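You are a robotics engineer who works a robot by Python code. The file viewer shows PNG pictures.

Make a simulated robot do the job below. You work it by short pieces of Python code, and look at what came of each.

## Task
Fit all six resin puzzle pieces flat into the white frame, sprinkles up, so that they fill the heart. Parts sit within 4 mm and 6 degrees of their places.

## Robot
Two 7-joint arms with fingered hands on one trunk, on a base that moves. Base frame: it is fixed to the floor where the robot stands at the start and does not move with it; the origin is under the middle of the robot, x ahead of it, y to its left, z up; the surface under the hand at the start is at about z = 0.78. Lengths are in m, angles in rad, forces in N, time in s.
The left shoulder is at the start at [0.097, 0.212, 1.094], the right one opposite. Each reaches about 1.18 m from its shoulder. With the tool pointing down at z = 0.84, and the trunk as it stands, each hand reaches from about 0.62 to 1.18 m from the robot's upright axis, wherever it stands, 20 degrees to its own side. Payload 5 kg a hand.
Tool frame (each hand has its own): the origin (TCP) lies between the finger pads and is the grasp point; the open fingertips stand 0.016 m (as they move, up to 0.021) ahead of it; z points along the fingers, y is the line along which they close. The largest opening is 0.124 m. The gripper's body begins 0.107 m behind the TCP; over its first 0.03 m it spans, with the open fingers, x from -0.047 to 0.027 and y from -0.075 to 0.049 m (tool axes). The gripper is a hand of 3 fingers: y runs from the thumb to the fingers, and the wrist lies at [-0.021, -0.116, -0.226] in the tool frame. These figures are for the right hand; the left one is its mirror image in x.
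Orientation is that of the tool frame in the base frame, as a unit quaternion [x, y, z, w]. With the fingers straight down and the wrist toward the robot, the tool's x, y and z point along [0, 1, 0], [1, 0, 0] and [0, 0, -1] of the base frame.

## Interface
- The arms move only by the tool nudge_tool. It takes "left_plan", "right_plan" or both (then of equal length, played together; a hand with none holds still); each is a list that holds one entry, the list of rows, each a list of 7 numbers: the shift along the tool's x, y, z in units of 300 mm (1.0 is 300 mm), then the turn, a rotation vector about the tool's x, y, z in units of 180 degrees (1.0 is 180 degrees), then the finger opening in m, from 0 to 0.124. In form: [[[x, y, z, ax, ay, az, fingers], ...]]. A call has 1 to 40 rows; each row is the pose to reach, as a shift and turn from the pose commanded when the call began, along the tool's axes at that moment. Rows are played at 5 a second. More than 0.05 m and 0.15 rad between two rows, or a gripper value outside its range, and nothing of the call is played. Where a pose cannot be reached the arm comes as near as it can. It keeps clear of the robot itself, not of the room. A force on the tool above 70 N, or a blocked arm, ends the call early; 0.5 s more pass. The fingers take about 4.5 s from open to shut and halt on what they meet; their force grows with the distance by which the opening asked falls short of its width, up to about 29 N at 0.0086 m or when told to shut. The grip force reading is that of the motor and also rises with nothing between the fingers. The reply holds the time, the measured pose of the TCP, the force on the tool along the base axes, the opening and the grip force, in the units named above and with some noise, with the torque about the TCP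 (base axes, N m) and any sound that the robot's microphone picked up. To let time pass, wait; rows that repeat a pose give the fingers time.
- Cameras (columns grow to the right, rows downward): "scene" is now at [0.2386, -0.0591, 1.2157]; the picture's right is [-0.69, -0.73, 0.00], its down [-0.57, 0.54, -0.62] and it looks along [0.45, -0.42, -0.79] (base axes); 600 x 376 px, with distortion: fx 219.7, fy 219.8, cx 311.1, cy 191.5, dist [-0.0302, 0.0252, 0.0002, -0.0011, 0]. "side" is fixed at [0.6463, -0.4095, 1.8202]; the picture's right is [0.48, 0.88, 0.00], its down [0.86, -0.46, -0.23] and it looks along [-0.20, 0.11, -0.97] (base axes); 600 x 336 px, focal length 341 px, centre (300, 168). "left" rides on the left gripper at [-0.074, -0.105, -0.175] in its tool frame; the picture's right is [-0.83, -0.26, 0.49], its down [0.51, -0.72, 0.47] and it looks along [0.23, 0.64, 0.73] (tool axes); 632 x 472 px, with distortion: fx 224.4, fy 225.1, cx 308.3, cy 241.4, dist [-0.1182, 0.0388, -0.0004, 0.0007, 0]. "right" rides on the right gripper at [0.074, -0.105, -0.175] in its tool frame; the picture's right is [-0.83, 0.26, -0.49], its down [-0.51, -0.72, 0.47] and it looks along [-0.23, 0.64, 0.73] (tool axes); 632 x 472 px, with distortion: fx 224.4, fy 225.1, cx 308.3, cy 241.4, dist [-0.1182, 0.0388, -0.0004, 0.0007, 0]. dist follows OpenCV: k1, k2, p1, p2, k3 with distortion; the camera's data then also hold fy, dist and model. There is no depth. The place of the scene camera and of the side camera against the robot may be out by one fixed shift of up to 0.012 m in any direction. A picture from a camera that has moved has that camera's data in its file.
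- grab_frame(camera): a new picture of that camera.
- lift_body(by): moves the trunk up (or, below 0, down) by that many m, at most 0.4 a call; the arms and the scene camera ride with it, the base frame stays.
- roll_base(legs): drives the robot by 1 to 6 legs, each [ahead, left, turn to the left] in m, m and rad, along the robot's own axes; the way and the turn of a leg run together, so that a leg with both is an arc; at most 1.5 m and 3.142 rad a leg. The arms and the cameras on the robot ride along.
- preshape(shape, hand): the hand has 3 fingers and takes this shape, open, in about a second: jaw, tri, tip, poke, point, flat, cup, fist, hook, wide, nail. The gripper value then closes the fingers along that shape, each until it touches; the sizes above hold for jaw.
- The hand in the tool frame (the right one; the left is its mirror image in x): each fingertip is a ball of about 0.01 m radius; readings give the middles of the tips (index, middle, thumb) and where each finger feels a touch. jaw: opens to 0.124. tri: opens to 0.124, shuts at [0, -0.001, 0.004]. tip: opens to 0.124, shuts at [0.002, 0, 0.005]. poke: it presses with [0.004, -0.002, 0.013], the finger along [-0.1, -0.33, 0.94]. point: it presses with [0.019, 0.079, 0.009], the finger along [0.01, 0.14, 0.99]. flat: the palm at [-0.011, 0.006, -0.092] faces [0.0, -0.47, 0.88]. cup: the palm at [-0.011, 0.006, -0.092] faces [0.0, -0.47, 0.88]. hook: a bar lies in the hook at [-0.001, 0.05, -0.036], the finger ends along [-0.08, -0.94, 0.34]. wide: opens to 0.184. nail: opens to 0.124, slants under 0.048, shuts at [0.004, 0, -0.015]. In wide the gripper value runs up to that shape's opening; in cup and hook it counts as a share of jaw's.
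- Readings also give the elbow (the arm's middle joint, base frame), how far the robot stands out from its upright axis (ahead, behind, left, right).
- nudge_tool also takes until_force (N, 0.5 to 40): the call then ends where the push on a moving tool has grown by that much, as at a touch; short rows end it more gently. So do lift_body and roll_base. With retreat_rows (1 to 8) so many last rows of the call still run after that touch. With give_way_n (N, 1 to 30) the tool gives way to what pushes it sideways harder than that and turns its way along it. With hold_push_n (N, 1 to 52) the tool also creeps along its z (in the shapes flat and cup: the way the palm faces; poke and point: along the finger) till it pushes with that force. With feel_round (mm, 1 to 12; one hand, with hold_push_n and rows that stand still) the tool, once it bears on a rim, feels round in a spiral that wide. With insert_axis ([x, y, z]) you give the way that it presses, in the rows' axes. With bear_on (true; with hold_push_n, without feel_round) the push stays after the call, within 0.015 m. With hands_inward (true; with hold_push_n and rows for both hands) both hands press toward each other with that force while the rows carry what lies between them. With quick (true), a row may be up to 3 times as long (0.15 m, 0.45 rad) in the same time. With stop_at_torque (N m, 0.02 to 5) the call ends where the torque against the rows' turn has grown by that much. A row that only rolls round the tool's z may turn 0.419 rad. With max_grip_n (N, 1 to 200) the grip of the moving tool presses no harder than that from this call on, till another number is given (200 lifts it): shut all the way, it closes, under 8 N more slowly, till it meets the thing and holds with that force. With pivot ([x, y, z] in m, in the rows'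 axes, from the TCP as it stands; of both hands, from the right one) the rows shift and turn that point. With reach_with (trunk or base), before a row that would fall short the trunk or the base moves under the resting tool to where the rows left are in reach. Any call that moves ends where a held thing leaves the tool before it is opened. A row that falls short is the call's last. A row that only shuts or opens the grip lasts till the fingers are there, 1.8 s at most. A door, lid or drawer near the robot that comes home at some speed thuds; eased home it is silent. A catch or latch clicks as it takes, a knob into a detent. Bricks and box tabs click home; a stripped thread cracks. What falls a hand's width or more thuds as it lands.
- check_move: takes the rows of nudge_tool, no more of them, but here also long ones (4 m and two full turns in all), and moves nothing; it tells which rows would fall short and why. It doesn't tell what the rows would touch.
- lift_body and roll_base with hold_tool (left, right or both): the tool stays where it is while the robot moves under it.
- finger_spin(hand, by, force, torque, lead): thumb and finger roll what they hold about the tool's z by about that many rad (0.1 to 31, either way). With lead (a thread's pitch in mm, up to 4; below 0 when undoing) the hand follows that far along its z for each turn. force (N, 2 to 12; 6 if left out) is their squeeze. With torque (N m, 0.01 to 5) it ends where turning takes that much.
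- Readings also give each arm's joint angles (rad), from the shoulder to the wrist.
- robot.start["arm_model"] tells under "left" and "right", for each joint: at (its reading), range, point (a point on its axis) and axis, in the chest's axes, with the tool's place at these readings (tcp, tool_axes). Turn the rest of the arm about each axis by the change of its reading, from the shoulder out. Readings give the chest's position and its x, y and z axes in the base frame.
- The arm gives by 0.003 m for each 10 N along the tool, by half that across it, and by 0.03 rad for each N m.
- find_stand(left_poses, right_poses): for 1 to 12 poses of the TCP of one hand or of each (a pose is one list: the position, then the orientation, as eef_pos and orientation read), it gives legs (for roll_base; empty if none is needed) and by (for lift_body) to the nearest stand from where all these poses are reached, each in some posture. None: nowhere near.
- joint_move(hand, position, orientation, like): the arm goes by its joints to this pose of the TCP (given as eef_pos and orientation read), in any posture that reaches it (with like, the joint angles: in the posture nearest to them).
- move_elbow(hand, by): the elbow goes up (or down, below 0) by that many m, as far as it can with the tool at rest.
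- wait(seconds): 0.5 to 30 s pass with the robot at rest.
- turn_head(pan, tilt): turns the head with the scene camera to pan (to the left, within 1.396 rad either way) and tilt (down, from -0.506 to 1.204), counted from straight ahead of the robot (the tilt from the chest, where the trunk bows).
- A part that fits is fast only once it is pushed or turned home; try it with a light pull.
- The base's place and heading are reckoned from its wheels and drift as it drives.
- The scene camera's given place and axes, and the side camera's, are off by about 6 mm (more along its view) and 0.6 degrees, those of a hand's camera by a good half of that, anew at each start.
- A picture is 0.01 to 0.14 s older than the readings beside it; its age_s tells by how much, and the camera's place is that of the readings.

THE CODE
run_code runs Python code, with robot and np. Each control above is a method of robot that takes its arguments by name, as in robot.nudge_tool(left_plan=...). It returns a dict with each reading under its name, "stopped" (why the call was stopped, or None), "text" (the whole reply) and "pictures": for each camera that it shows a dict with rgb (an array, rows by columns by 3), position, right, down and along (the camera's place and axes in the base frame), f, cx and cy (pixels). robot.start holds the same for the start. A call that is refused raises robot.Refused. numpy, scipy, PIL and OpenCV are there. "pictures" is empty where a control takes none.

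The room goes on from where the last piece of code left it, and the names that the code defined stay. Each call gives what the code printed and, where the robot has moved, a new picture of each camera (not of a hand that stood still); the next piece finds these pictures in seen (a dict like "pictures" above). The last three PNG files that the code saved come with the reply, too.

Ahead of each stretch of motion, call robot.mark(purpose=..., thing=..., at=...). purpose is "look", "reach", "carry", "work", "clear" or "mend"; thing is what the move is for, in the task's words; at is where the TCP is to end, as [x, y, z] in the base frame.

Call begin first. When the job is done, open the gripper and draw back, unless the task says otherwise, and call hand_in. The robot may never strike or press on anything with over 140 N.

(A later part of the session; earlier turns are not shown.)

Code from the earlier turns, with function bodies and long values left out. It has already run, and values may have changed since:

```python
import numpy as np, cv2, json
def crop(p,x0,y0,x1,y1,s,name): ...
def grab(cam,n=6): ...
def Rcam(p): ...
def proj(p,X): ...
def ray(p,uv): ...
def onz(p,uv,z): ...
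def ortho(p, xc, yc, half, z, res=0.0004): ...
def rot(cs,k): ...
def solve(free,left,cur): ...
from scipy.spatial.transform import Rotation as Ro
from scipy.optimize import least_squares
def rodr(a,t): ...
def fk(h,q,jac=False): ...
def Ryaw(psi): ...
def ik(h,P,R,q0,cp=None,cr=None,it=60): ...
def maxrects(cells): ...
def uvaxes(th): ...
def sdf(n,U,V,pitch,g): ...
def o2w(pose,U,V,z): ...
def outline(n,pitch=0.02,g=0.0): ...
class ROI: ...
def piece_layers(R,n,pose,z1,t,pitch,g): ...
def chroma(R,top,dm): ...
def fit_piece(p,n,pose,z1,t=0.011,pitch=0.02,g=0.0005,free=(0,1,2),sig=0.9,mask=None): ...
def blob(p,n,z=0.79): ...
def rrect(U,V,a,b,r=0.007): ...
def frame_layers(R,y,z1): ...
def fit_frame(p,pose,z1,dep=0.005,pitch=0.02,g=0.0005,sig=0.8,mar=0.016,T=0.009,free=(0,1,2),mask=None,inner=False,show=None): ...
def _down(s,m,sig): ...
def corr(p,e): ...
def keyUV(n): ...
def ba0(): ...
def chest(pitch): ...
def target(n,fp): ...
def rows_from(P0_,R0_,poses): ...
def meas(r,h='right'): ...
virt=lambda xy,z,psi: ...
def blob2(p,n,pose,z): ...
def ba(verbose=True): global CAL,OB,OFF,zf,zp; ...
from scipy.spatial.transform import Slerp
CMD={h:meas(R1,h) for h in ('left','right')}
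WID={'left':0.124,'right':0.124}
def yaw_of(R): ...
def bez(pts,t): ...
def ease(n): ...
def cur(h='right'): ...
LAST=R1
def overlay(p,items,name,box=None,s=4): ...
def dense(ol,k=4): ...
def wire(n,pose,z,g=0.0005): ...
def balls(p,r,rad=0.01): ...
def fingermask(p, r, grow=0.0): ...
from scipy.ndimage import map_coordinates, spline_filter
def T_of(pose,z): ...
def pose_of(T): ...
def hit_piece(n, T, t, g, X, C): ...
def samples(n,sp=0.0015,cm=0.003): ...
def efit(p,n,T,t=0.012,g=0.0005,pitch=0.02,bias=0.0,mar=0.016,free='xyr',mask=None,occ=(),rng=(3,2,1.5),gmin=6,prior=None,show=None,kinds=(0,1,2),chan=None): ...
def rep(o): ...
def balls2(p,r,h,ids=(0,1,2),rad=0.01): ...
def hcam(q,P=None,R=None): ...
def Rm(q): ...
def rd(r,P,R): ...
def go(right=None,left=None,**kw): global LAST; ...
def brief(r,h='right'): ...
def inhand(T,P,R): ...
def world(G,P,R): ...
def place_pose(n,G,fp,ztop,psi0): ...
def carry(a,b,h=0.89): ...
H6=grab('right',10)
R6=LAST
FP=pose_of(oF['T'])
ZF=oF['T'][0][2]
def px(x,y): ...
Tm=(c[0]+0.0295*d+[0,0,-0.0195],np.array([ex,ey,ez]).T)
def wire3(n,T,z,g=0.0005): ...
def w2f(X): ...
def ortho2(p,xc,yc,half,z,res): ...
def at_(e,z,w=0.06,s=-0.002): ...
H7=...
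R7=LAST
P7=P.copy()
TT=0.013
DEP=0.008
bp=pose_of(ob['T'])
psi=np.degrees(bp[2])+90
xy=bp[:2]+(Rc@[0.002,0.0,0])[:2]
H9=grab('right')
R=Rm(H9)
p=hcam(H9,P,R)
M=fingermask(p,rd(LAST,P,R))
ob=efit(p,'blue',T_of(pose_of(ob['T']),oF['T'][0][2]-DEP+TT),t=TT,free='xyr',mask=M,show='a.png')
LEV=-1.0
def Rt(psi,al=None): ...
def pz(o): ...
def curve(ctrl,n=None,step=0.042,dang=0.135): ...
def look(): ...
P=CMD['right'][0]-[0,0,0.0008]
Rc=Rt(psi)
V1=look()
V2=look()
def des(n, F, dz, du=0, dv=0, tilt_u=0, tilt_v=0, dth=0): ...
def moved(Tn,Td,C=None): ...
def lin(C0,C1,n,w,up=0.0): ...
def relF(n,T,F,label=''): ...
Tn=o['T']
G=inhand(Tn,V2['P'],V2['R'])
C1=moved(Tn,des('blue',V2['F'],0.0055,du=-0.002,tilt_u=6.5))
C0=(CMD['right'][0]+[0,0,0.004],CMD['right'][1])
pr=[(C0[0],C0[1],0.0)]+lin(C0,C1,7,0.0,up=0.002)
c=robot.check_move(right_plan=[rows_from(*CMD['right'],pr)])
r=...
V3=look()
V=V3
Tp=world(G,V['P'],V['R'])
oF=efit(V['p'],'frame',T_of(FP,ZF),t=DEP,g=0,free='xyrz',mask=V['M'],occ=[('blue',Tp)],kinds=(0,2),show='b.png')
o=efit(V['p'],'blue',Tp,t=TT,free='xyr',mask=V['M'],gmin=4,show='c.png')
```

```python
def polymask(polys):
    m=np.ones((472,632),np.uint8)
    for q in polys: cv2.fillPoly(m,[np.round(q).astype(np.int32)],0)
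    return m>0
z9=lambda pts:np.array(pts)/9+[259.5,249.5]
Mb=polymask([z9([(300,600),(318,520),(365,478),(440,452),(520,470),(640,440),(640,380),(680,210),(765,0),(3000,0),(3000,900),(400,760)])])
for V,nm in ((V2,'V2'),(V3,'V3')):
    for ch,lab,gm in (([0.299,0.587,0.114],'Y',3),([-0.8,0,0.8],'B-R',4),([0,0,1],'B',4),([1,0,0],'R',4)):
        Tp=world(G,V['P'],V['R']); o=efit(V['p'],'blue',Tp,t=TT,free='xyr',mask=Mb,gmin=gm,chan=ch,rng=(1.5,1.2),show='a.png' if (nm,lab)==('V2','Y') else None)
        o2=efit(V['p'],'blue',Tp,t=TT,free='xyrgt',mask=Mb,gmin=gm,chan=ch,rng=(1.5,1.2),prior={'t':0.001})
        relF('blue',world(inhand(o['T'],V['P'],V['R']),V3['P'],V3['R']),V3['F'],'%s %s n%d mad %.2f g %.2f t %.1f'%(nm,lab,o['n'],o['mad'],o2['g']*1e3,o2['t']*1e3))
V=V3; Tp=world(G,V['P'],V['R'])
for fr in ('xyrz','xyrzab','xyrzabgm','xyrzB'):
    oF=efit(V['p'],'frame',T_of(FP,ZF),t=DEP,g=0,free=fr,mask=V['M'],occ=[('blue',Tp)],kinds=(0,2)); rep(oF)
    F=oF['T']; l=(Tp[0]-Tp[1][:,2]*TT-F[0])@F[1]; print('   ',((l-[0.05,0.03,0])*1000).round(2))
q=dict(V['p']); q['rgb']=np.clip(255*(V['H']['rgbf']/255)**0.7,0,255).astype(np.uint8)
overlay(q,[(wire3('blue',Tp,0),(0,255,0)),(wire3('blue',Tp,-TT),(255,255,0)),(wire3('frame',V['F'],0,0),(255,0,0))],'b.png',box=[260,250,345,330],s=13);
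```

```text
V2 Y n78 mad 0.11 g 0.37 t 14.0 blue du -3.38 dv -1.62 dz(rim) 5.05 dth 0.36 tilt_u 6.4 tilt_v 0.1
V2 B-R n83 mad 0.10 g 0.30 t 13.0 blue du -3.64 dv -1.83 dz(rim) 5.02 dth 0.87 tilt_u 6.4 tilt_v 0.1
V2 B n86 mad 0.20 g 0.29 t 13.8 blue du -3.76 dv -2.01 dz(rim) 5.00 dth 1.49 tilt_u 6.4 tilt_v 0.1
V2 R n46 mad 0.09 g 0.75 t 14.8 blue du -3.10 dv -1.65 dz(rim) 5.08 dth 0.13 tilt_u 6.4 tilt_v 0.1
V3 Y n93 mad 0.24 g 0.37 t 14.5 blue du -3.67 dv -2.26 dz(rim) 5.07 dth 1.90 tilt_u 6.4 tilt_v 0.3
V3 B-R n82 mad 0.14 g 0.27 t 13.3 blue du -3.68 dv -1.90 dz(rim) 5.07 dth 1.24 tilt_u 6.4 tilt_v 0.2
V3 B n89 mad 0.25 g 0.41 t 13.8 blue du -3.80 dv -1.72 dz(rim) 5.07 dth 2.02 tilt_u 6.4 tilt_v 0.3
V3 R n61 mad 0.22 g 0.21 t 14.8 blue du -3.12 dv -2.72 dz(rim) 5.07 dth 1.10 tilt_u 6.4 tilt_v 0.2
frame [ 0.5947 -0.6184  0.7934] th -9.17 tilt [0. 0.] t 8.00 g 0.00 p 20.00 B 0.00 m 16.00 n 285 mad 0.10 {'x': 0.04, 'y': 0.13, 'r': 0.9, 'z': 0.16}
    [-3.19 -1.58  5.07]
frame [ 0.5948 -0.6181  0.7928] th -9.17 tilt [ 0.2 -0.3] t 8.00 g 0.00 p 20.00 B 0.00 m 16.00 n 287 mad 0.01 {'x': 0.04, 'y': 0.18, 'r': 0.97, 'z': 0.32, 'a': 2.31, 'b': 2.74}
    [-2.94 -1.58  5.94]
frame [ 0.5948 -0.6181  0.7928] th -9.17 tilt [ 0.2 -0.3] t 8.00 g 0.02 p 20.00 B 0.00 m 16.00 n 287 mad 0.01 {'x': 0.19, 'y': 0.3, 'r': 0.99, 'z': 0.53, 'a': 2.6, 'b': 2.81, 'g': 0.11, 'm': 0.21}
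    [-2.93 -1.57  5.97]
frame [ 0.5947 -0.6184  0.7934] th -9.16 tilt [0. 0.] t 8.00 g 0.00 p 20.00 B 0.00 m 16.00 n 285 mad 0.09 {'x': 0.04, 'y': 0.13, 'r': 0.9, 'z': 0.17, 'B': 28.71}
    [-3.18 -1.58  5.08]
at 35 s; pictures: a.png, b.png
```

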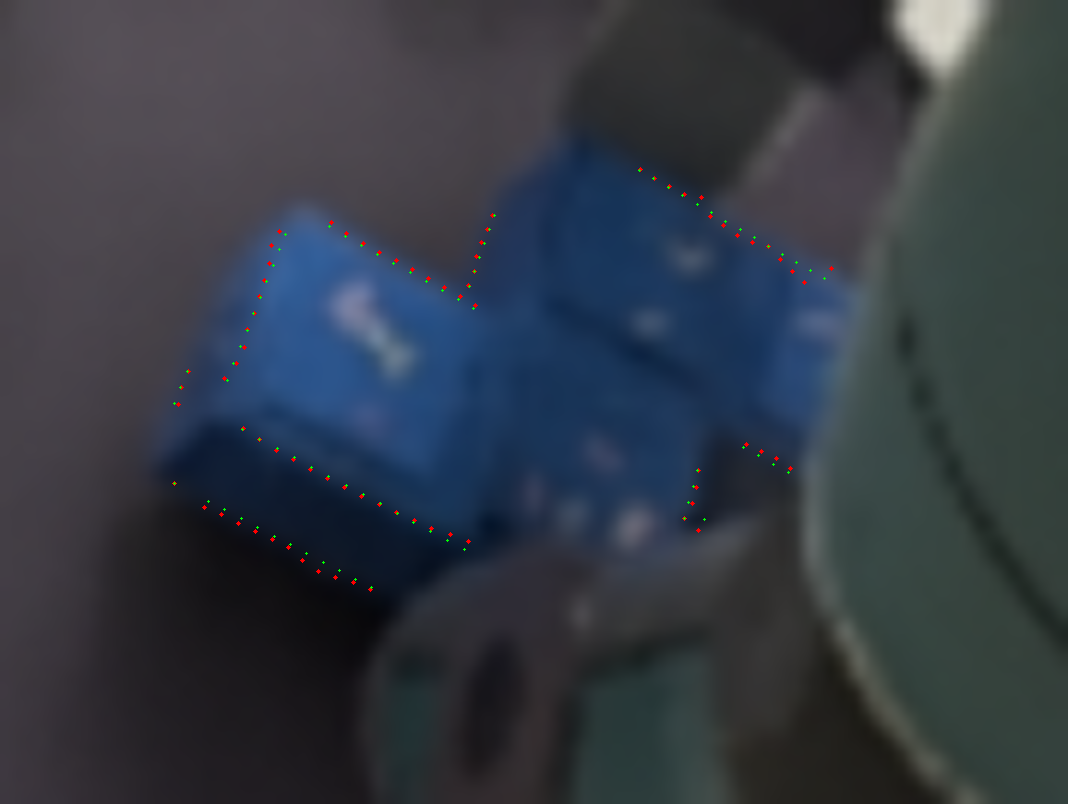

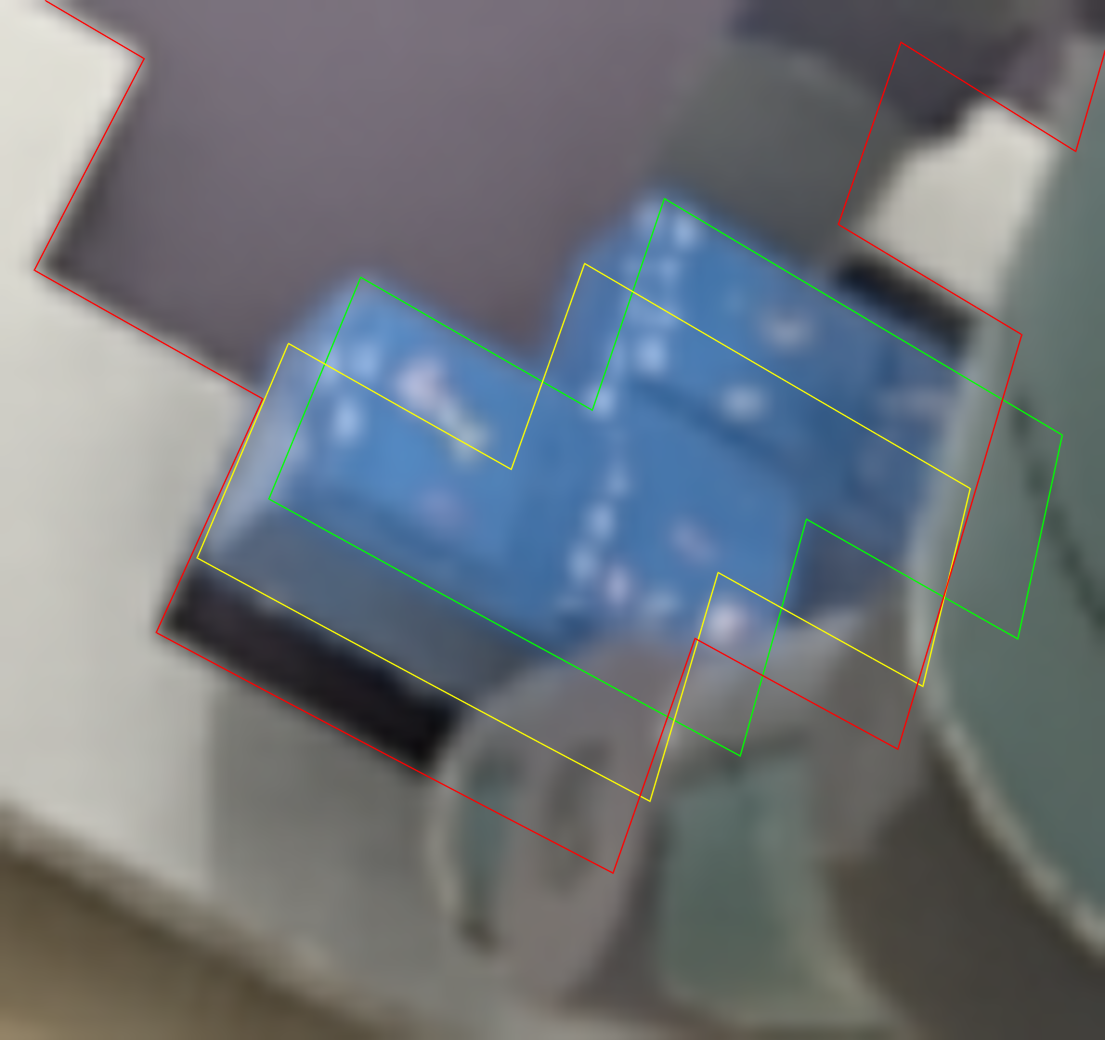

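```python
TT=0.0135; GG=0.0004
FC=T_of([0.5945,-0.6178,np.radians(-9.2)],0.7925)
def anchor(V,occ=(),show=None,rng=(4,2,1.5),quiet=False):
    p=hcam(V['H'],V['Pc'],Rm(V['H'])) if 'Pc' in V else V['p']
    V.setdefault('Pc',V['P'].copy())
    o=efit(p,'frame',FC,t=DEP,g=0,free='xyrz',mask=V['M'],occ=occ,kinds=(0,2),rng=rng)
    occ2=[(n,(o['T'][0]+o['T'][1]@FC[1].T@(T[0]-FC[0]),o['T'][1]@FC[1].T@T[1])) if k else (n,T) for k,(n,T) in enumerate(occ)]
    o=efit(p,'frame',o['T'],t=DEP,g=0,free='xyrzab',mask=V['M'],occ=occ2,kinds=(0,2),prior={'a':0.006,'b':0.006},show=show,rng=(1.5,1.5,1.2))
    if not quiet: rep(o)
    D=FC[1]@o['T'][1].T; V['P']=FC[0]+D@(V['Pc']-o['T'][0]); V['R']=D@Rm(V['H']); V['p']=hcam(V['H'],V['P'],V['R']); V['F']=FC
    return V
def avgT(Ts,w=None): return np.average([T[0] for T in Ts],0,w),Ro.from_matrix([T[1] for T in Ts]).mean(w).as_matrix()
for V in (V1,V2,V3): anchor(V,[('blue',world(G,V['P'],V['R']))])
o=efit(V1['p'],'blue',T_of(pose_of(world(G,V1['P'],V1['R'])),FC[0][2]-DEP+TT),t=TT,g=GG,free='xyr',mask=Mb,gmin=3); G1=inhand(o['T'],V1['P'],V1['R']); print(G1[0])
Gs=[]
for V,ch,gm in ((V2,None,3),(V2,[-0.8,0,0.8],4),(V3,[-0.8,0,0.8],4)):
    o=efit(V['p'],'blue',world(G1,V['P'],V['R']),t=TT,g=GG,free='xyr',mask=Mb,gmin=gm,chan=ch,rng=(2,1.5,1.2)); Gs.append(inhand(o['T'],V['P'],V['R']))
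    relF('blue',world(Gs[-1],V3['P'],V3['R']),FC,'mad %.2f'%o['mad'])
G=avgT(Gs,[3,1,1]); Tn=world(G,V3['P'],V3['R']); relF('blue',Tn,FC,'avg')
def servo(V,Tn,Td):
    # commanded pose that takes the piece from Tn to Td
    D=Td[1]@Tn[1].T; return V['Pc']+(Td[0]+D@(V['P']-Tn[0]))-V['P'],D@V['Rc']
C1=servo(V3,Tn,des('blue',FC,0.0035,du=-0.002,tilt_u=6.5)); print(C1[0]-CMD['right'][0])
r=go(right=lin(CMD['right'],C1,2,0.0))
V4=look(); anchor(V4,[('blue',world(G,V4['P'],V4['R']))]); Tn=world(G,V4['P'],V4['R']); relF('blue',Tn,FC)
def showV(V,items,name,box=[255,245,350,335],s=12):
    q=dict(V['p']); q['rgb']=np.clip(255*(V['H']['rgbf']/255)**0.7,0,255).astype(np.uint8); it=[(wire3('frame',FC,0,0),(255,0,0))]
    for n,T in items: it+=[(wire3(n,T,0,GG),(0,255,0))]
    overlay(q,it,name,box=box,s=s)
showV(V4,[('blue',Tn)],'a.png')
```

```text
frame [ 0.5943 -0.616   0.7914] th -8.95 tilt [ 0.8 -0.1] t 8.00 g 0.00 p 20.00 B 0.00 m 16.00 n 317 mad 0.10 {'x': 0.11, 'y': 0.05, 'r': 1.25, 'z': 0.12, 'a': 1.46, 'b': 4.71}
frame [ 0.5938 -0.617   0.7926] th -9.09 tilt [ 0.9 -0.2] t 8.00 g 0.00 p 20.00 B 0.00 m 16.00 n 250 mad 0.08 {'x': 0.11, 'y': 0.06, 'r': 1.29, 'z': 0.13, 'a': 1.54, 'b': 4.97}
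frame [ 0.5948 -0.6182  0.7928] th -9.17 tilt [ 0.2 -0.3] t 8.00 g 0.00 p 20.00 B 0.00 m 16.00 n 286 mad 0.01 {'x': 0.04, 'y': 0.18, 'r': 0.97, 'z': 0.32, 'a': 2.3, 'b': 2.73}
[-0.00235808 -0.00058085  0.00361922]
mad 0.06 blue du -3.29 dv -1.78 dz(rim) 5.37 dth 0.72 tilt_u 6.3 tilt_v -0.4
mad 0.06 blue du -3.33 dv -1.69 dz(rim) 5.36 dth 0.89 tilt_u 6.3 tilt_v -0.4
mad 0.07 blue du -3.34 dv -1.79 dz(rim) 5.44 dth 1.16 tilt_u 6.3 tilt_v -0.5
avg blue du -3.31 dv -1.76 dz(rim) 5.38 dth 0.84 tilt_u 6.3 tilt_v -0.4
[ 0.00141722 -0.00145597 -0.00191019]
t 36.0 stop None pos [ 0.6134 -0.6683  0.813 ] yaw 80.79 err mm [-1.4 -0.1 -0. ] deg [ 0.29 -0.03  0.23] F [-0.5, 0.0, -0.6] w 0.0316 gf 5.1
   tips [0.0019, 0.0253, 0.0052] [-0.0005, -0.0292, 0.0038] elbow [0.1975, -0.6479, 1.1271] q [-0.597, 1.857, 0.829, 0.768, 2.487, -1.405, -1.703] {'right_touch': [[0.0019, 0.0173, 0.0045], None, [0.0006, -0.0224, 0.0046]]}
frame [ 0.5947 -0.6184  0.7931] th -9.18 tilt [ 0.2 -0.4] t 8.00 g 0.00 p 20.00 B 0.00 m 16.00 n 290 mad 0.05 {'x': 0.04, 'y': 0.19, 'r': 0.98, 'z': 0.33, 'a': 2.33, 'b': 2.56}
 blue du -2.28 dv -0.01 dz(rim) 3.42 dth 0.07 tilt_u 6.4 tilt_v 0.0
at 36 s; pictures: scene, side, a.png
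```

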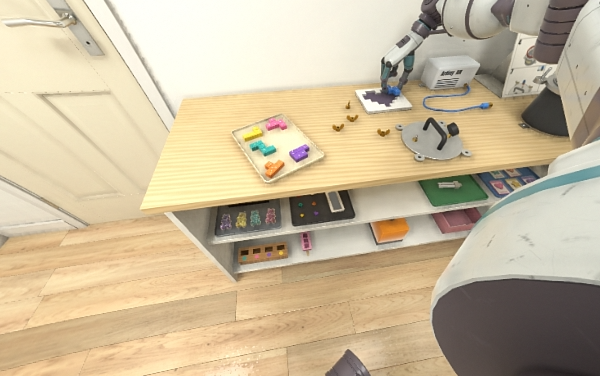

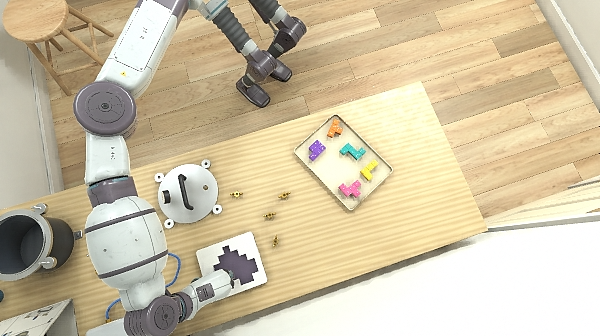

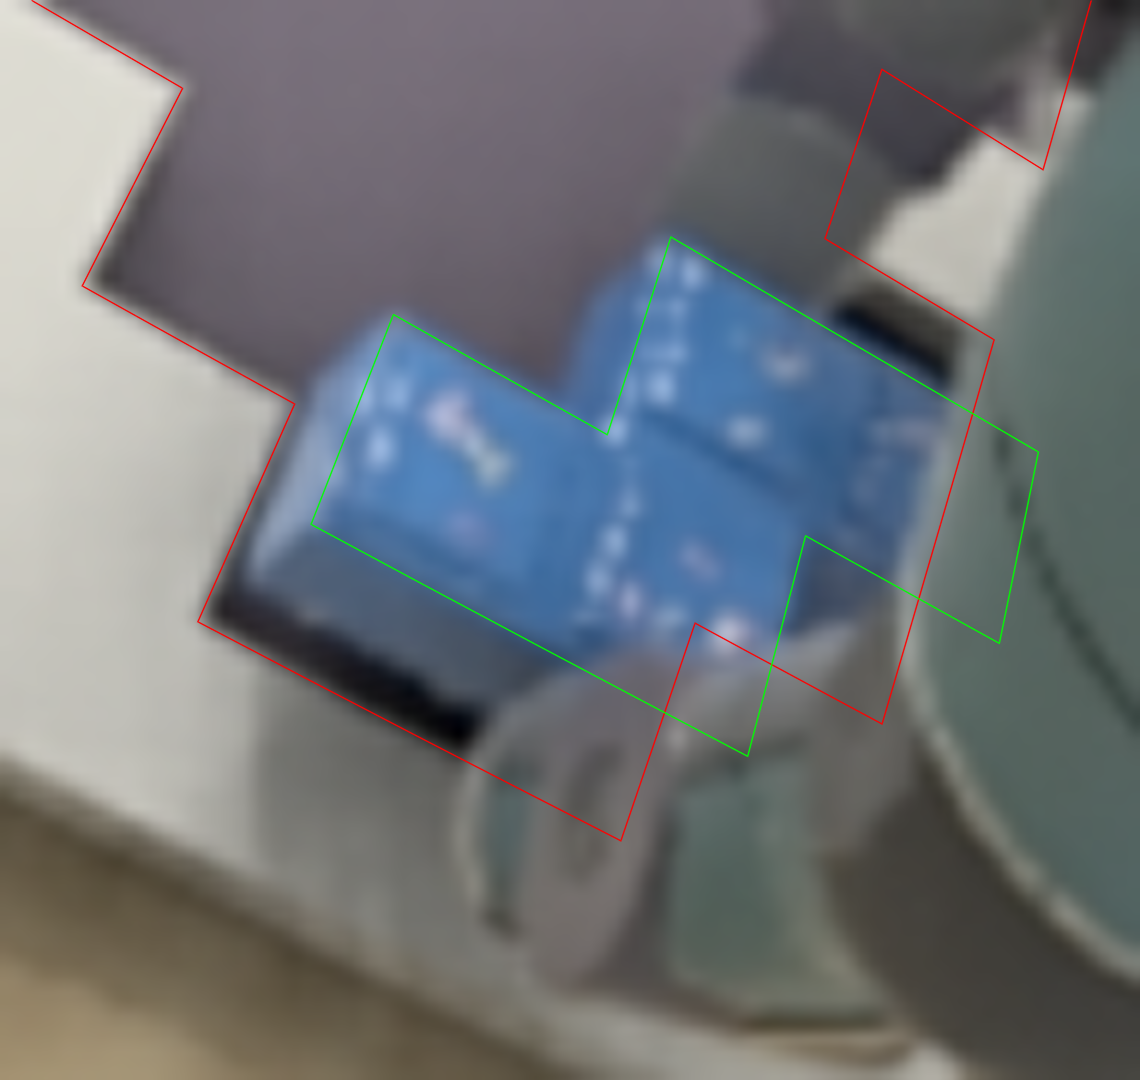

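```python
def down(d,step=0.001,w=None,f=2.5):
    P,R=CMD['right']; w=WID['right'] if w is None else w; n=int(np.ceil(d/step-1e-6))
    return go(right=[(P-[0,0,d*i/n],R,w) for i in range(1,n+1)],until_force=f)
r=down(0.008)
V5=look(); anchor(V5,[('blue',world(G,V5['P'],V5['R']))]); Tn=world(G,V5['P'],V5['R']); relF('blue',Tn,FC)
o=efit(V5['p'],'blue',Tn,t=TT,g=GG,free='xyr',mask=Mb,gmin=4,chan=[-0.8,0,0.8],rng=(2,1.5,1.2)); relF('blue',o['T'],FC,'fit')
showV(V5,[('blue',Tn)],'a.png')
```

```text
t 38.0 stop None pos [ 0.6141 -0.6681  0.8049] yaw 80.79 err mm [-0.7  0.1 -0.1] deg [ 0.29 -0.03  0.23] F [0.4, -0.2, -0.5] w 0.0316 gf 5.0
   tips [0.0019, 0.0253, 0.0052] [-0.0005, -0.0292, 0.0038] elbow [0.1995, -0.6473, 1.1243] q [-0.616, 1.861, 0.831, 0.763, 2.501, -1.398, -1.714] {'right_touch': [[0.0016, 0.017, 0.0053], None, [0.0006, -0.0222, 0.0044]]}
frame [ 0.5945 -0.6184  0.7926] th -9.12 tilt [ 0.3 -0.3] t 8.00 g 0.00 p 20.00 B 0.00 m 16.00 n 288 mad 0.09 {'x': 0.04, 'y': 0.18, 'r': 0.95, 'z': 0.31, 'a': 2.23, 'b': 2.53}
 blue du -2.24 dv 0.20 dz(rim) -4.20 dth 0.05 tilt_u 6.4 tilt_v 0.0
fit blue du -2.44 dv 0.24 dz(rim) -4.20 dth -0.66 tilt_u 6.4 tilt_v -0.0
at 38 s; pictures: scene, right, side, a.png
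```

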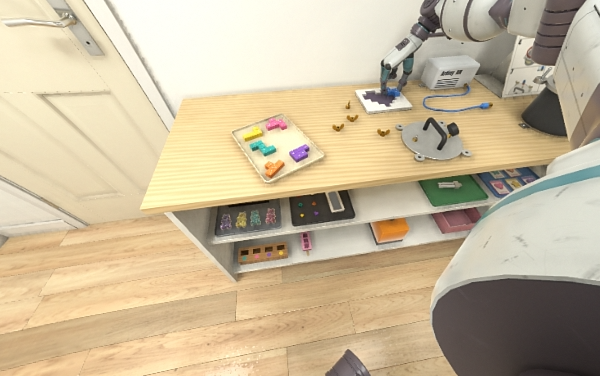

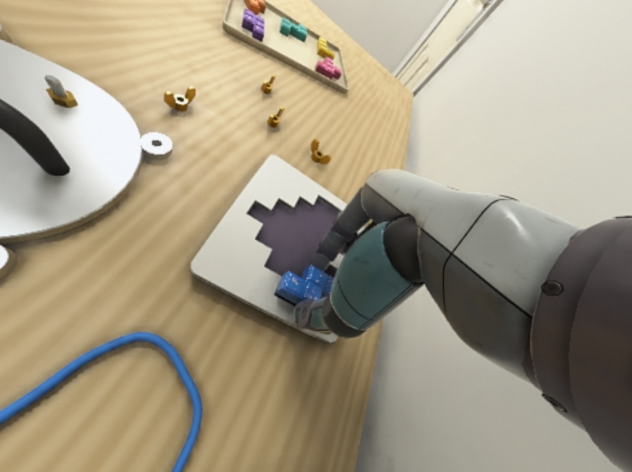

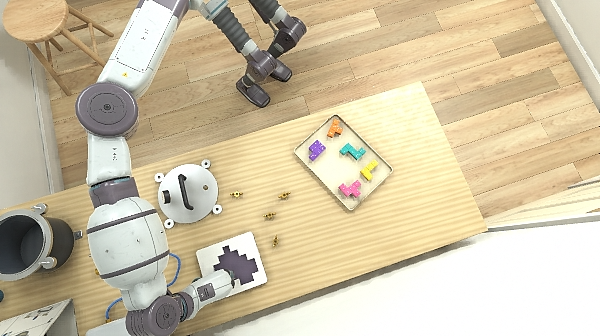

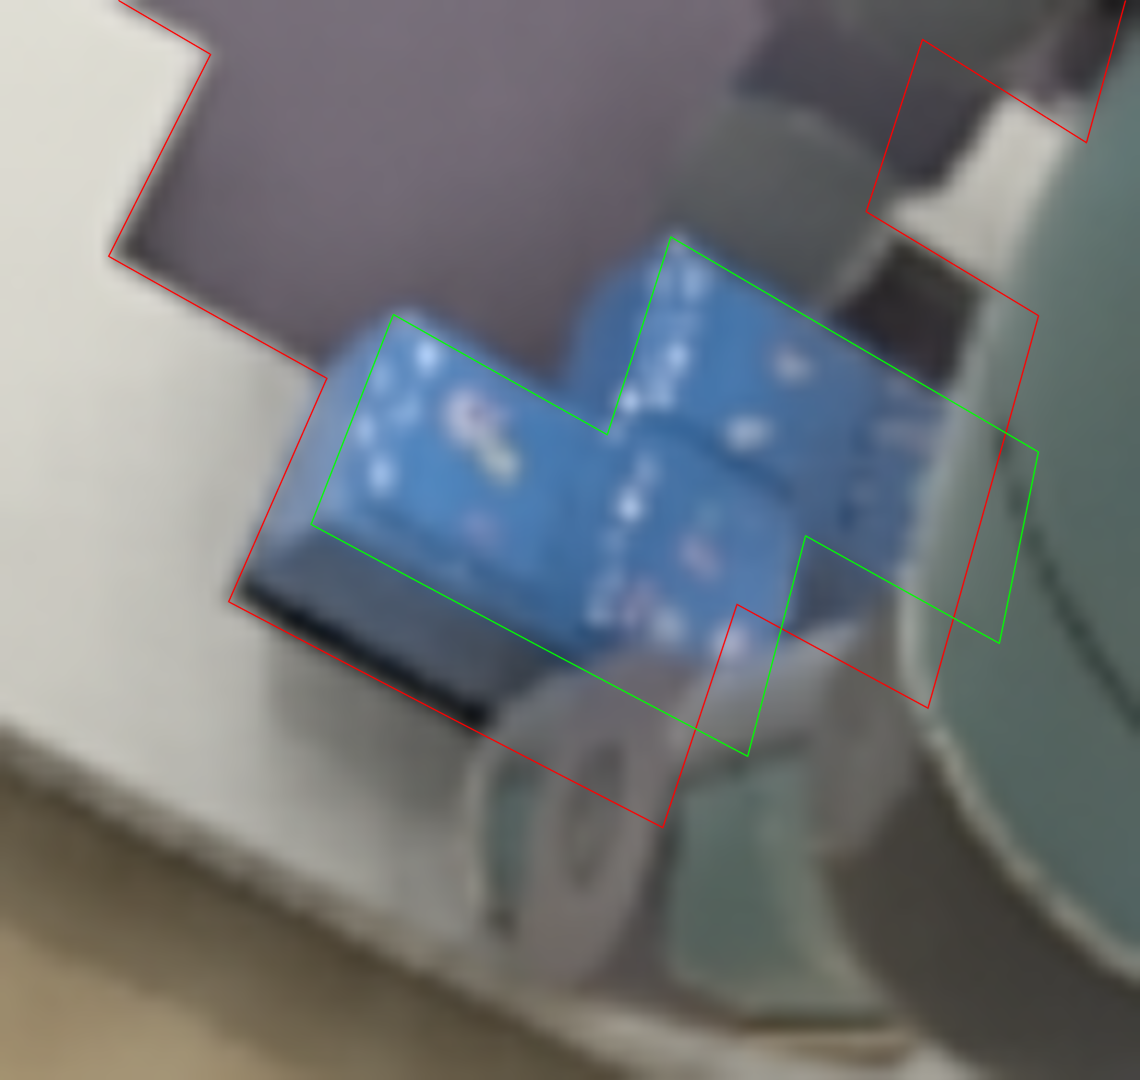

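```python
def gam(V,box=(260,250,345,330),g=0.7): return np.clip(255*(V['H']['rgbf'][box[1]:box[3],box[0]:box[2]]/255)**g,0,255).astype(np.uint8)
def lum(V,box=(260,250,345,330),k=1.8): return np.clip(k*(V['H']['rgbf'][box[1]:box[3],box[0]:box[2]]@[0.299,0.587,0.114]),0,255).astype(np.uint8)
crop(np.vstack([lum(V,(265,255,340,315)) for V in (V4,V5)]),0,0,75,120,12,'a.png')
for V in (V4,V5):
  for ch in (None,[-0.8,0,0.8]):
    Tn=world(G,V['P'],V['R']); o=efit(V['p'],'blue',Tn,t=TT,g=GG,free='xyrb',mask=Mb,gmin=4,chan=ch,rng=(2,1.5,1.2),kinds=(0,)); relF('blue',o['T'],FC,'fit mad %.2f'%o['mad'])
C_=grab('scene',10); crop(C_,365,70,418,112,20,'b.png')
```

```text
fit mad 0.13 blue du -2.65 dv -0.19 dz(rim) 3.42 dth 0.60 tilt_u 6.2 tilt_v 1.3
fit mad 0.09 blue du -2.47 dv 0.07 dz(rim) 3.42 dth 0.77 tilt_u 6.4 tilt_v 0.1
fit mad 0.13 blue du -2.53 dv -0.44 dz(rim) -4.19 dth 0.48 tilt_u 6.7 tilt_v -2.0
fit mad 0.09 blue du -2.38 dv -0.26 dz(rim) -4.18 dth -0.07 tilt_u 6.8 tilt_v -2.2
at 38 s; pictures: a.png, b.png
```

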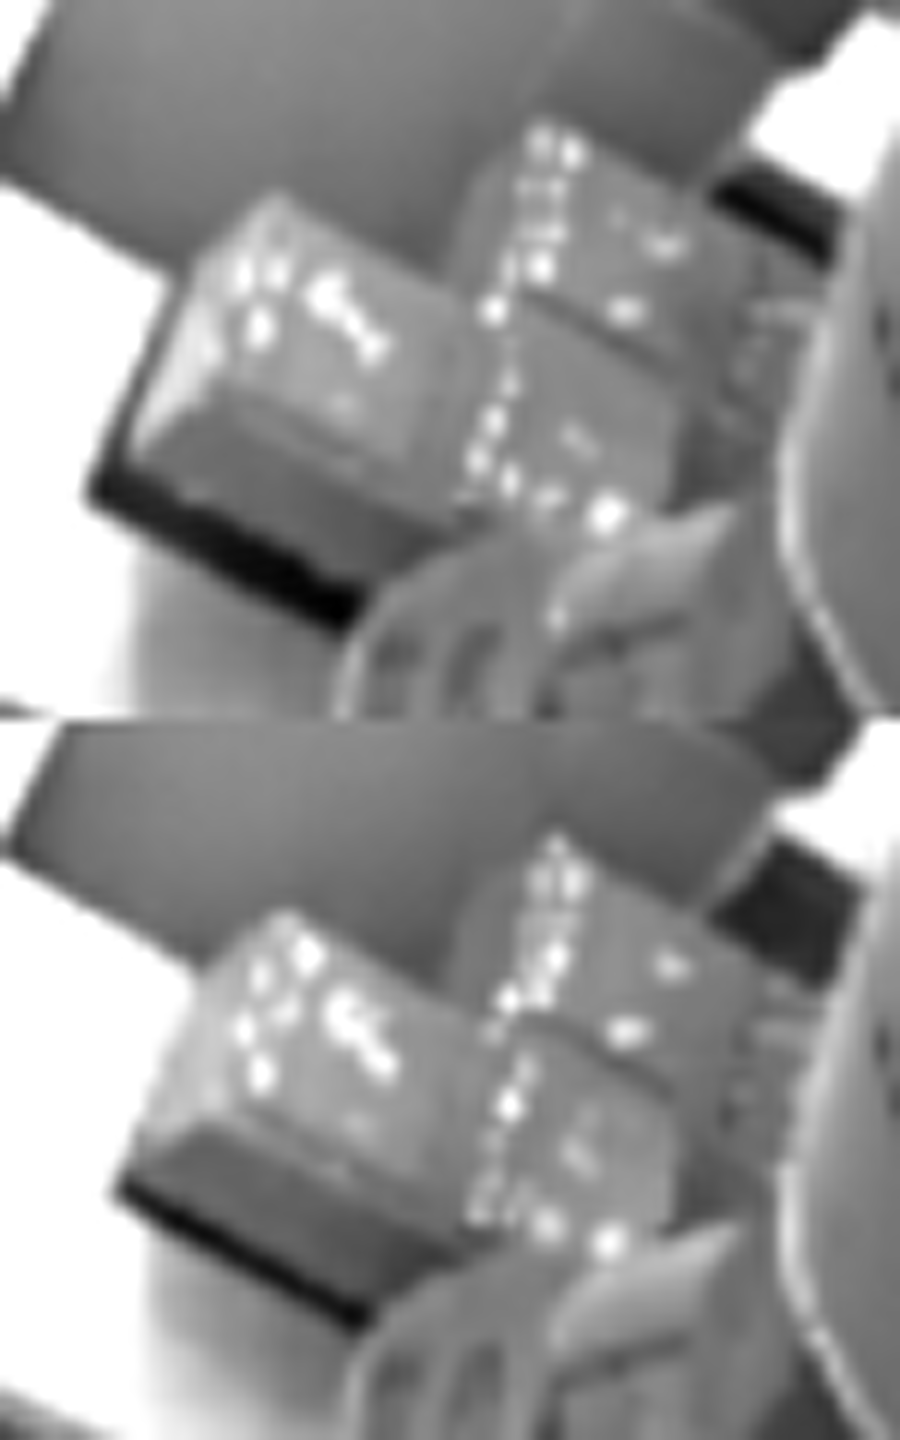

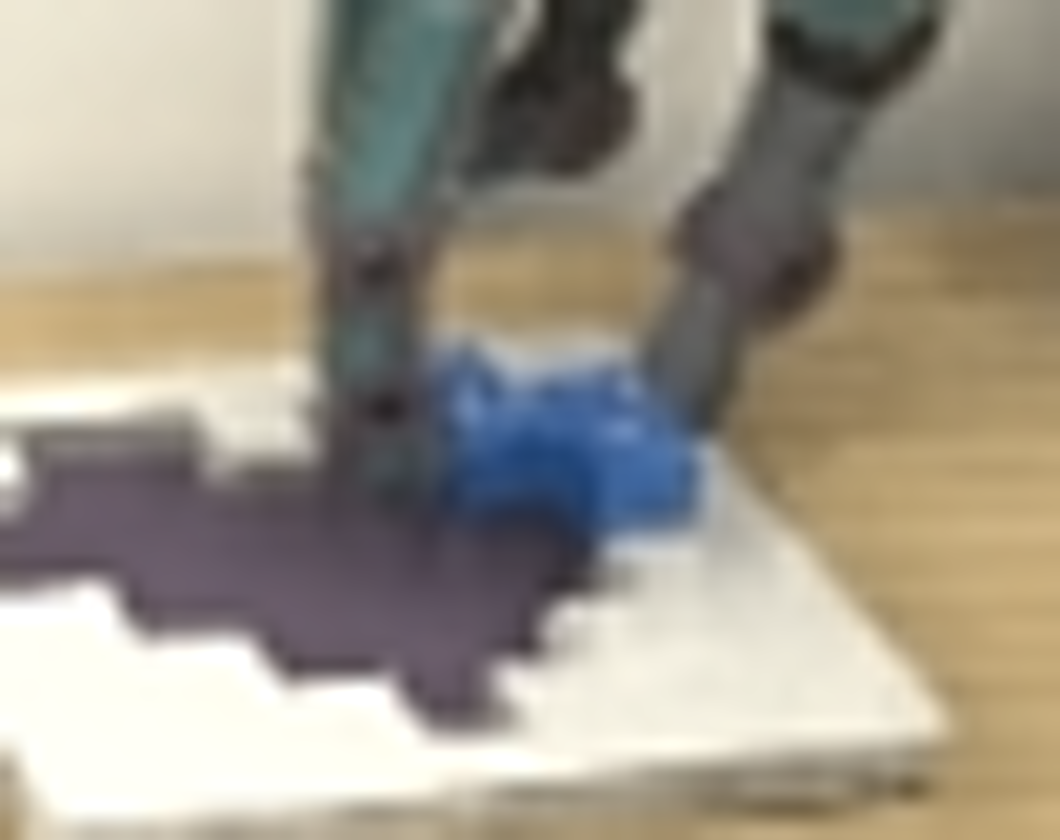

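```python
import inspect
def mkV(H,P,r,M=None):
    R=Rm(H); p=hcam(H,P,R); return dict(p=p,P=np.array(P),R=R,M=fingermask(p,rd(r,P,R)) if M is None else M,r=r,H=H,Rc=R)
W6=mkV(H6,meas(R6)[0],R6); W6['M'][250:320,296:345]=False; anchor(W6,[('blueM',Tm)])
W7=mkV(H7,P7,R7); anchor(W7,[('blueM',Tm)])
def edge(V,A_,B_,chan=(0.299,0.587,0.114),rg=2.0):
    Ys=V['H']['rgbf']@np.array(chan); X=np.linspace(A_,B_,15); uv=proj(V['p'],X); tg=uv[-1]-uv[0]; tg/=np.linalg.norm(tg); nr=np.array([tg[1],-tg[0]])
    s=np.arange(-rg-.5,rg+.51,0.02); q=uv[:,None]+nr*s[None,:,None]; pr=map_coordinates(Ys,[q[...,1],q[...,0]],order=3).mean(0); Gd=abs(pr[50:]-pr[:-50]); j=np.argmax(Gd)
    return uv[7]+nr*s[25:-25][j],nr,Gd[j]
def SP(x,s,e,h): 
    d=np.array([np.cos(x[3]),np.sin(x[3])]); return np.r_[x[:2]+s*d+e*np.array([d[1],-d[0]]),x[2]+h]
x=np.array([0.6024,-0.5993,0.7925-0.007,np.radians(20.9)]); Hh=0.0392
ED=[(W6,(-.025,0,Hh),(-.005,0,Hh)),(W6,(-.0296,-.002,Hh),(-.0296,-.011,Hh)),(W7,(-.025,0,Hh),(-.012,0,Hh)),(W7,(-.01,0,Hh),(.005,0,Hh)),(W7,(-.0296,-.002,Hh),(-.0296,-.011,Hh)),(W7,(.0096,-.007,Hh),(.0096,-.011,Hh)),(W7,(.0296,-.003,.0192),(.0296,-.011,.0192)),(W7,(.018,0,.0192),(.027,0,.0192))]
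for it in range(2):
    Es=[edge(V,SP(x,*a),SP(x,*b)) for V,a,b in ED]
    f=lambda x:np.array([(proj(V['p'],SP(x,*((np.array(a)+b)/2)))-E[0])@E[1] for (V,a,b),E in zip(ED,Es)])
    r_=least_squares(f,x,x_scale=1e-3); x=r_.x
print('depth',0.7925-x[2],r_.fun.round(2),[round(E[2]) for E in Es],np.sqrt(np.diag(np.linalg.inv(r_.jac.T@r_.jac)))*0.15)
def wallprof(V,u0,v0,u1,v1,ch=(0.299,0.587,0.114)):
    Y=V['H']['rgbf']@np.array(ch); s=np.linspace(0,1,20); U=((u0+(u1-u0)*s)-3)*0.02; W_=((v0+(v1-v0)*s)-2.5)*0.02
    zs=np.arange(0.003,-0.0131,-0.001); pr_=np.array([map_coordinates(Y,proj(V['p'],o2w(pose_of(FC),U,W_,FC[0][2]+z))[:,::-1].T,order=3).mean() for z in zs])
    print(' '.join('%d:%.0f'%(round(z*1000),v) for z,v in zip(zs,pr_)))
for V in (V3,V5):
    for e in ((-.5,2.9,-.5,3.6),(0.5,1.9,0.5,2.4),(1.5,0.9,1.5,1.4),(2.5,-.1,2.5,.4),(3.5,4.85,3.5,5.1)):
        wallprof(V,*e)
    wallprof(V,-.5,2.9,-.5,3.6,(2,-4,2));wallprof(V,1.5,.9,1.5,1.4,(2,-4,2))
```

```text
frame [ 0.5947 -0.6179  0.7924] th -9.17 tilt [ 0.4 -0.1] t 8.00 g 0.00 p 20.00 B 0.00 m 16.00 n 337 mad 0.10 {'x': 0.04, 'y': 0.07, 'r': 0.91, 'z': 0.14, 'a': 1.93, 'b': 3.06}
frame [ 0.5942 -0.6177  0.7922] th -9.06 tilt [ 0.3 -0.1] t 8.00 g 0.00 p 20.00 B 0.00 m 16.00 n 282 mad 0.10 {'x': 0.07, 'y': 0.06, 'r': 0.94, 'z': 0.11, 'a': 1.45, 'b': 2.86}
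depth 0.004672616743742752 [-0.39 -0.02  0.31  0.17 -0.46  0.22  0.34 -0.05] [31, 10, 20, 14, 21, 13, 20, 29] [0.00014293 0.00036007 0.00056882 0.00586137]
3:231 2:219 1:188 0:141 -1:95 -2:65 -3:55 -4:56 -5:60 -6:62 -7:63 -8:63 -9:63 -10:64 -11:65 -12:66 -13:68
3:232 2:219 1:189 0:143 -1:95 -2:60 -3:43 -4:43 -5:50 -6:58 -7:64 -8:67 -9:69 -10:69 -11:70 -12:71 -13:73
3:231 2:217 1:188 0:145 -1:102 -2:72 -3:60 -4:60 -5:65 -6:69 -7:71 -8:71 -9:70 -10:70 -11:70 -12:71 -13:72
3:230 2:215 1:183 0:139 -1:97 -2:68 -3:56 -4:55 -5:59 -6:63 -7:65 -8:65 -9:65 -10:65 -11:66 -12:67 -13:68
3:156 2:141 1:118 0:89 -1:61 -2:39 -3:26 -4:20 -5:17 -6:17 -7:21 -8:29 -9:41 -10:53 -11:64 -12:70 -13:72
3:-18 2:-16 1:-14 0:-11 -1:-8 -2:-4 -3:-0 -4:4 -5:8 -6:12 -7:18 -8:23 -9:27 -10:29 -11:31 -12:32 -13:34
3:-17 2:-16 1:-14 0:-12 -1:-10 -2:-7 -3:-3 -4:1 -5:6 -6:11 -7:16 -8:21 -9:26 -10:29 -11:31 -12:32 -13:33
3:232 2:220 1:189 0:141 -1:93 -2:62 -3:54 -4:57 -5:64 -6:69 -7:71 -8:70 -9:68 -10:67 -11:68 -12:69 -13:71
3:230 2:219 1:188 0:140 -1:92 -2:60 -3:50 -4:53 -5:61 -6:69 -7:72 -8:71 -9:69 -10:68 -11:69 -12:69 -13:71
3:230 2:217 1:185 0:137 -1:89 -2:58 -3:49 -4:52 -5:58 -6:63 -7:66 -8:66 -9:65 -10:65 -11:66 -12:67 -13:68
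3:227 2:213 1:181 0:133 -1:88 -2:59 -3:51 -4:53 -5:57 -6:59 -7:61 -8:62 -9:62 -10:63 -11:63 -12:64 -13:65
3:142 2:132 1:110 0:81 -1:54 -2:36 -3:29 -4:28 -5:29 -6:27 -7:25 -8:23 -9:22 -10:23 -11:24 -12:25 -13:26
3:-18 2:-17 1:-14 0:-11 -1:-8 -2:-5 -3:-2 -4:1 -5:5 -6:10 -7:16 -8:22 -9:27 -10:30 -11:33 -12:35 -13:36
3:-19 2:-18 1:-15 0:-11 -1:-7 -2:-4 -3:-1 -4:2 -5:6 -6:9 -7:14 -8:18 -9:23 -10:26 -11:28 -12:30 -13:31
at 38 s; pictures: none, as the robot has not moved
```

```python
DEP=0.0055
o=efit(V1['p'],'blue',T_of(pose_of(world(G1,V1['P'],V1['R']))+[0,-0.0015,0],FC[0][2]-DEP+TT),t=TT,g=GG,free='xyr',mask=Mb,gmin=3); G1=inhand(o['T'],V1['P'],V1['R']); print(G1[0])
Gs=[]
for V,ch,gm in ((V2,None,3),(V2,[-0.8,0,0.8],4),(V3,[-0.8,0,0.8],4)):
    o=efit(V['p'],'blue',world(G1,V['P'],V['R']),t=TT,g=GG,free='xyr',mask=Mb,gmin=gm,chan=ch,rng=(2,1.5,1.2)); Gs.append(inhand(o['T'],V['P'],V['R']))
G=avgT(Gs,[3,1,1]); Tn=world(G,V5['P'],V5['R']); relF('blue',Tn,FC,'no pivot')
uF,vF=[np.r_[a,0] for a in uvaxes(pose_of(FC)[2])]
Tn=(Tn[0],rodr(uF,np.radians(-3.3))@Tn[1]); relF('blue',Tn,FC,'pivot'); G=inhand(Tn,V5['P'],V5['R'])
P,Rc=CMD['right']; P2=P+0.0014*vF
r=go(right=[(P+0.0008*vF,Rc,0.0),(P2,Rc,0.0)]+[(P2-[0,0,0.0006*i],Rc,0.0) for i in (1,2)],until_force=3)
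V6=look(); anchor(V6,[('blue',world(G,V6['P'],V6['R']))]); Tn=world(G,V6['P'],V6['R']); relF('blue',Tn,FC)
o=efit(V6['p'],'blue',Tn,t=TT,g=GG,free='xyrb',mask=Mb,gmin=4,chan=[-0.8,0,0.8],rng=(2,1.5,1.2),kinds=(0,)); relF('blue',o['T'],FC,'fit')
showV(V6,[('blue',Tn)],'a.png')
```

```text
[-0.00160357 -0.00201958  0.00110122]
no pivot blue du -0.98 dv -0.67 dz(rim) -1.55 dth -0.32 tilt_u 6.4 tilt_v 0.0
pivot blue du -0.98 dv -1.44 dz(rim) -1.53 dth -0.32 tilt_u 6.4 tilt_v -3.2
t 38.9 stop None pos [ 0.6146 -0.669   0.8054] yaw 80.79 err mm [-1.6 -0.6  1.6] deg [ 0.29 -0.03  0.23] F [0.0, 0.3, 2.8] w 0.0316 gf 5.2
   tips [0.0019, 0.0253, 0.0052] [-0.0005, -0.0292, 0.0038] elbow [0.2005, -0.6453, 1.123] q [-0.621, 1.864, 0.831, 0.756, 2.506, -1.398, -1.717] {'right_touch': [[0.0021, 0.0195, 0.007], None, [0.0012, -0.0248, 0.0072]]}
frame [ 0.5952 -0.6182  0.7919] th -9.10 tilt [ 0.2 -0.3] t 5.50 g 0.00 p 20.00 B 0.00 m 16.00 n 279 mad 0.01 {'x': 0.04, 'y': 0.2, 'r': 0.97, 'z': 0.31, 'a': 2.25, 'b': 2.49}
 blue du -0.67 dv -0.71 dz(rim) -2.00 dth -0.35 tilt_u 6.4 tilt_v -3.3
fit blue du -0.63 dv -1.57 dz(rim) -1.99 dth 1.56 tilt_u 6.6 tilt_v -3.6
at 39 s; pictures: scene, side, a.png
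```

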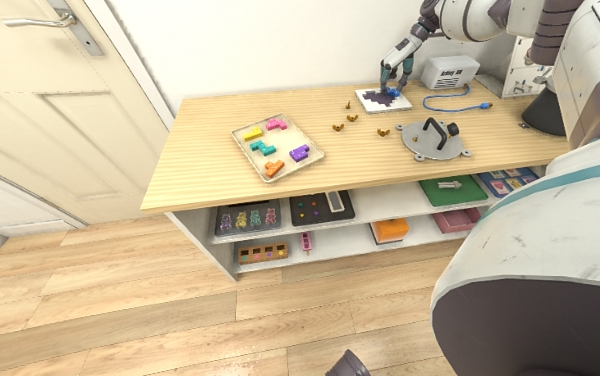

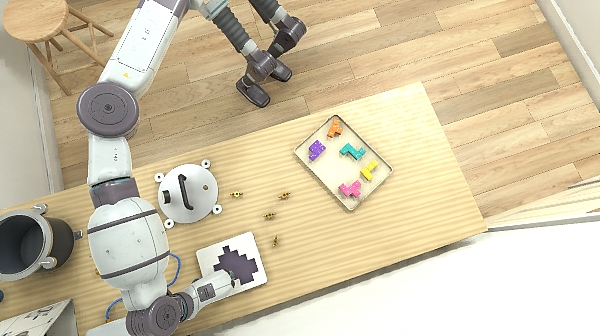

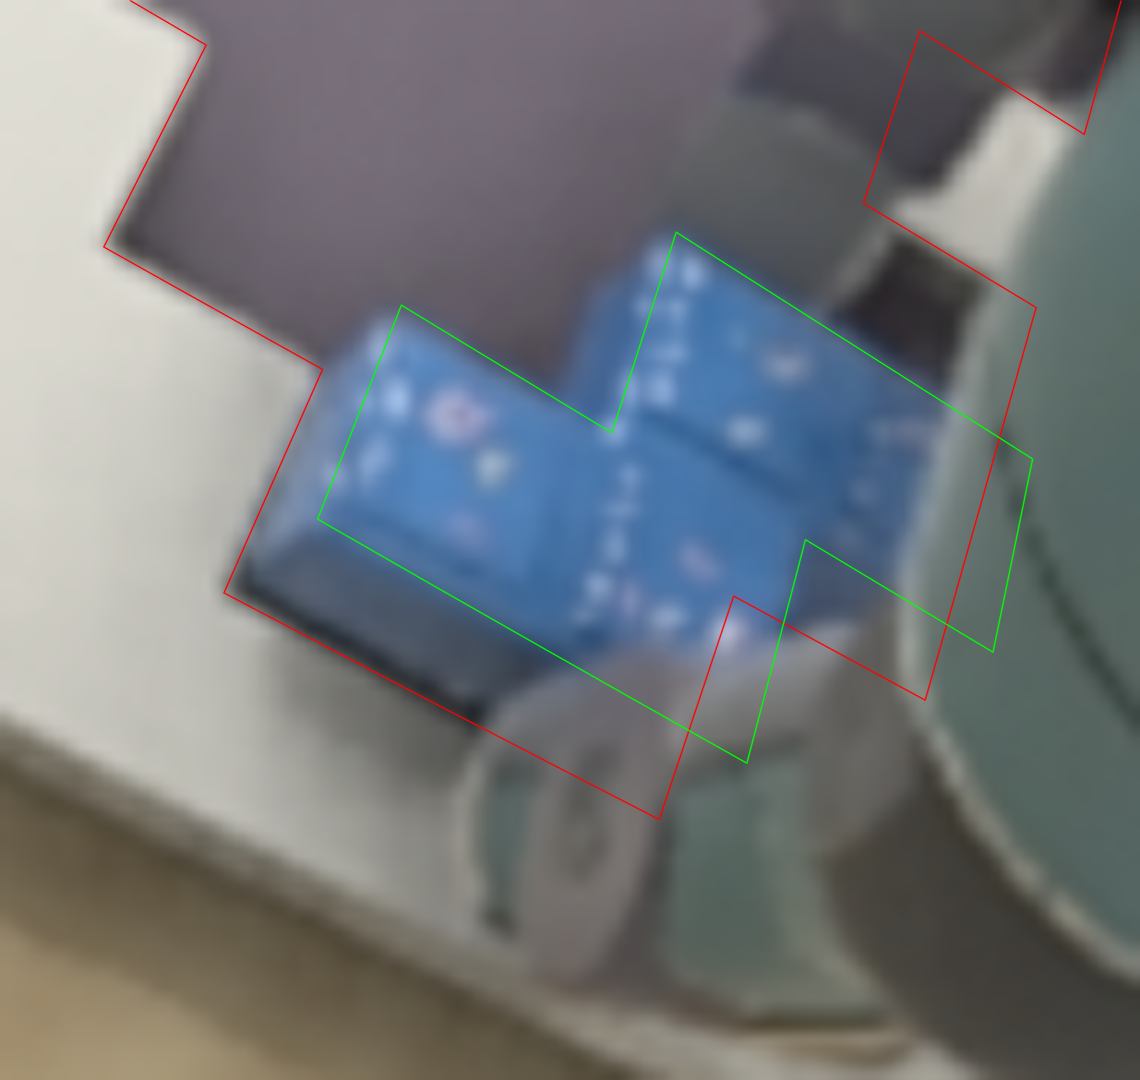

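```python
DEP=0.006
P,Rc=CMD['right']
robot.mark(purpose="clear",thing="blue puzzle piece",at=(P+[0,0,0.03]).tolist())
r=go(right=[(P+[0,0,0.0006],Rc,0.0),(P+[0,0,0.0006],Rc,0.044),(P+[0,0,0.0006],Rc,0.044)])
def seated(n): return des(n,FC,-DEP)
V7=look(); anchor(V7,[('blue',seated('blue'))])
for ch in (None,[-0.8,0,0.8]):
    o=efit(V7['p'],'blue',seated('blue'),t=TT,g=GG,free='xyr',mask=V7['M'],gmin=4,chan=ch,kinds=(0,)); relF('blue',o['T'],FC,'fit mad %.2f'%o['mad'])
showV(V7,[('blue',seated('blue'))],'a.png')
```

```text
t 40.5 stop None pos [ 0.6143 -0.6693  0.8055] yaw 80.80 err mm [-1.9 -0.9  1.1] deg [ 0.41 -0.04  0.24] F [-0.6, -1.7, 2.0] w 0.0454 gf 0.1
   tips [0.001, 0.0336, 0.0057] [-0.0005, -0.0334, 0.0042] elbow [0.2005, -0.6453, 1.123] q [-0.623, 1.864, 0.831, 0.754, 2.508, -1.4, -1.719] {'left_mean force': [-0.02, 0.35, 0.1], 'right_mean force': [0.11, -1.48, 2.3], 'right_touch': [[0.0047, 0.0359, 0.0161], None, None]}
frame [ 0.5955 -0.6179  0.7924] th -9.13 tilt [ 0.2 -0.3] t 6.00 g 0.00 p 20.00 B 0.00 m 16.00 n 280 mad 0.09 {'x': 0.04, 'y': 0.2, 'r': 0.96, 'z': 0.31, 'a': 2.18, 'b': 2.45}
fit mad 0.08 blue du -0.88 dv -0.07 dz(rim) -6.00 dth 0.49 tilt_u -0.0 tilt_v -0.0
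fit mad 0.09 blue du -0.83 dv -0.80 dz(rim) -6.00 dth 0.57 tilt_u -0.0 tilt_v -0.0
at 41 s; pictures: scene, right, side, a.png
```

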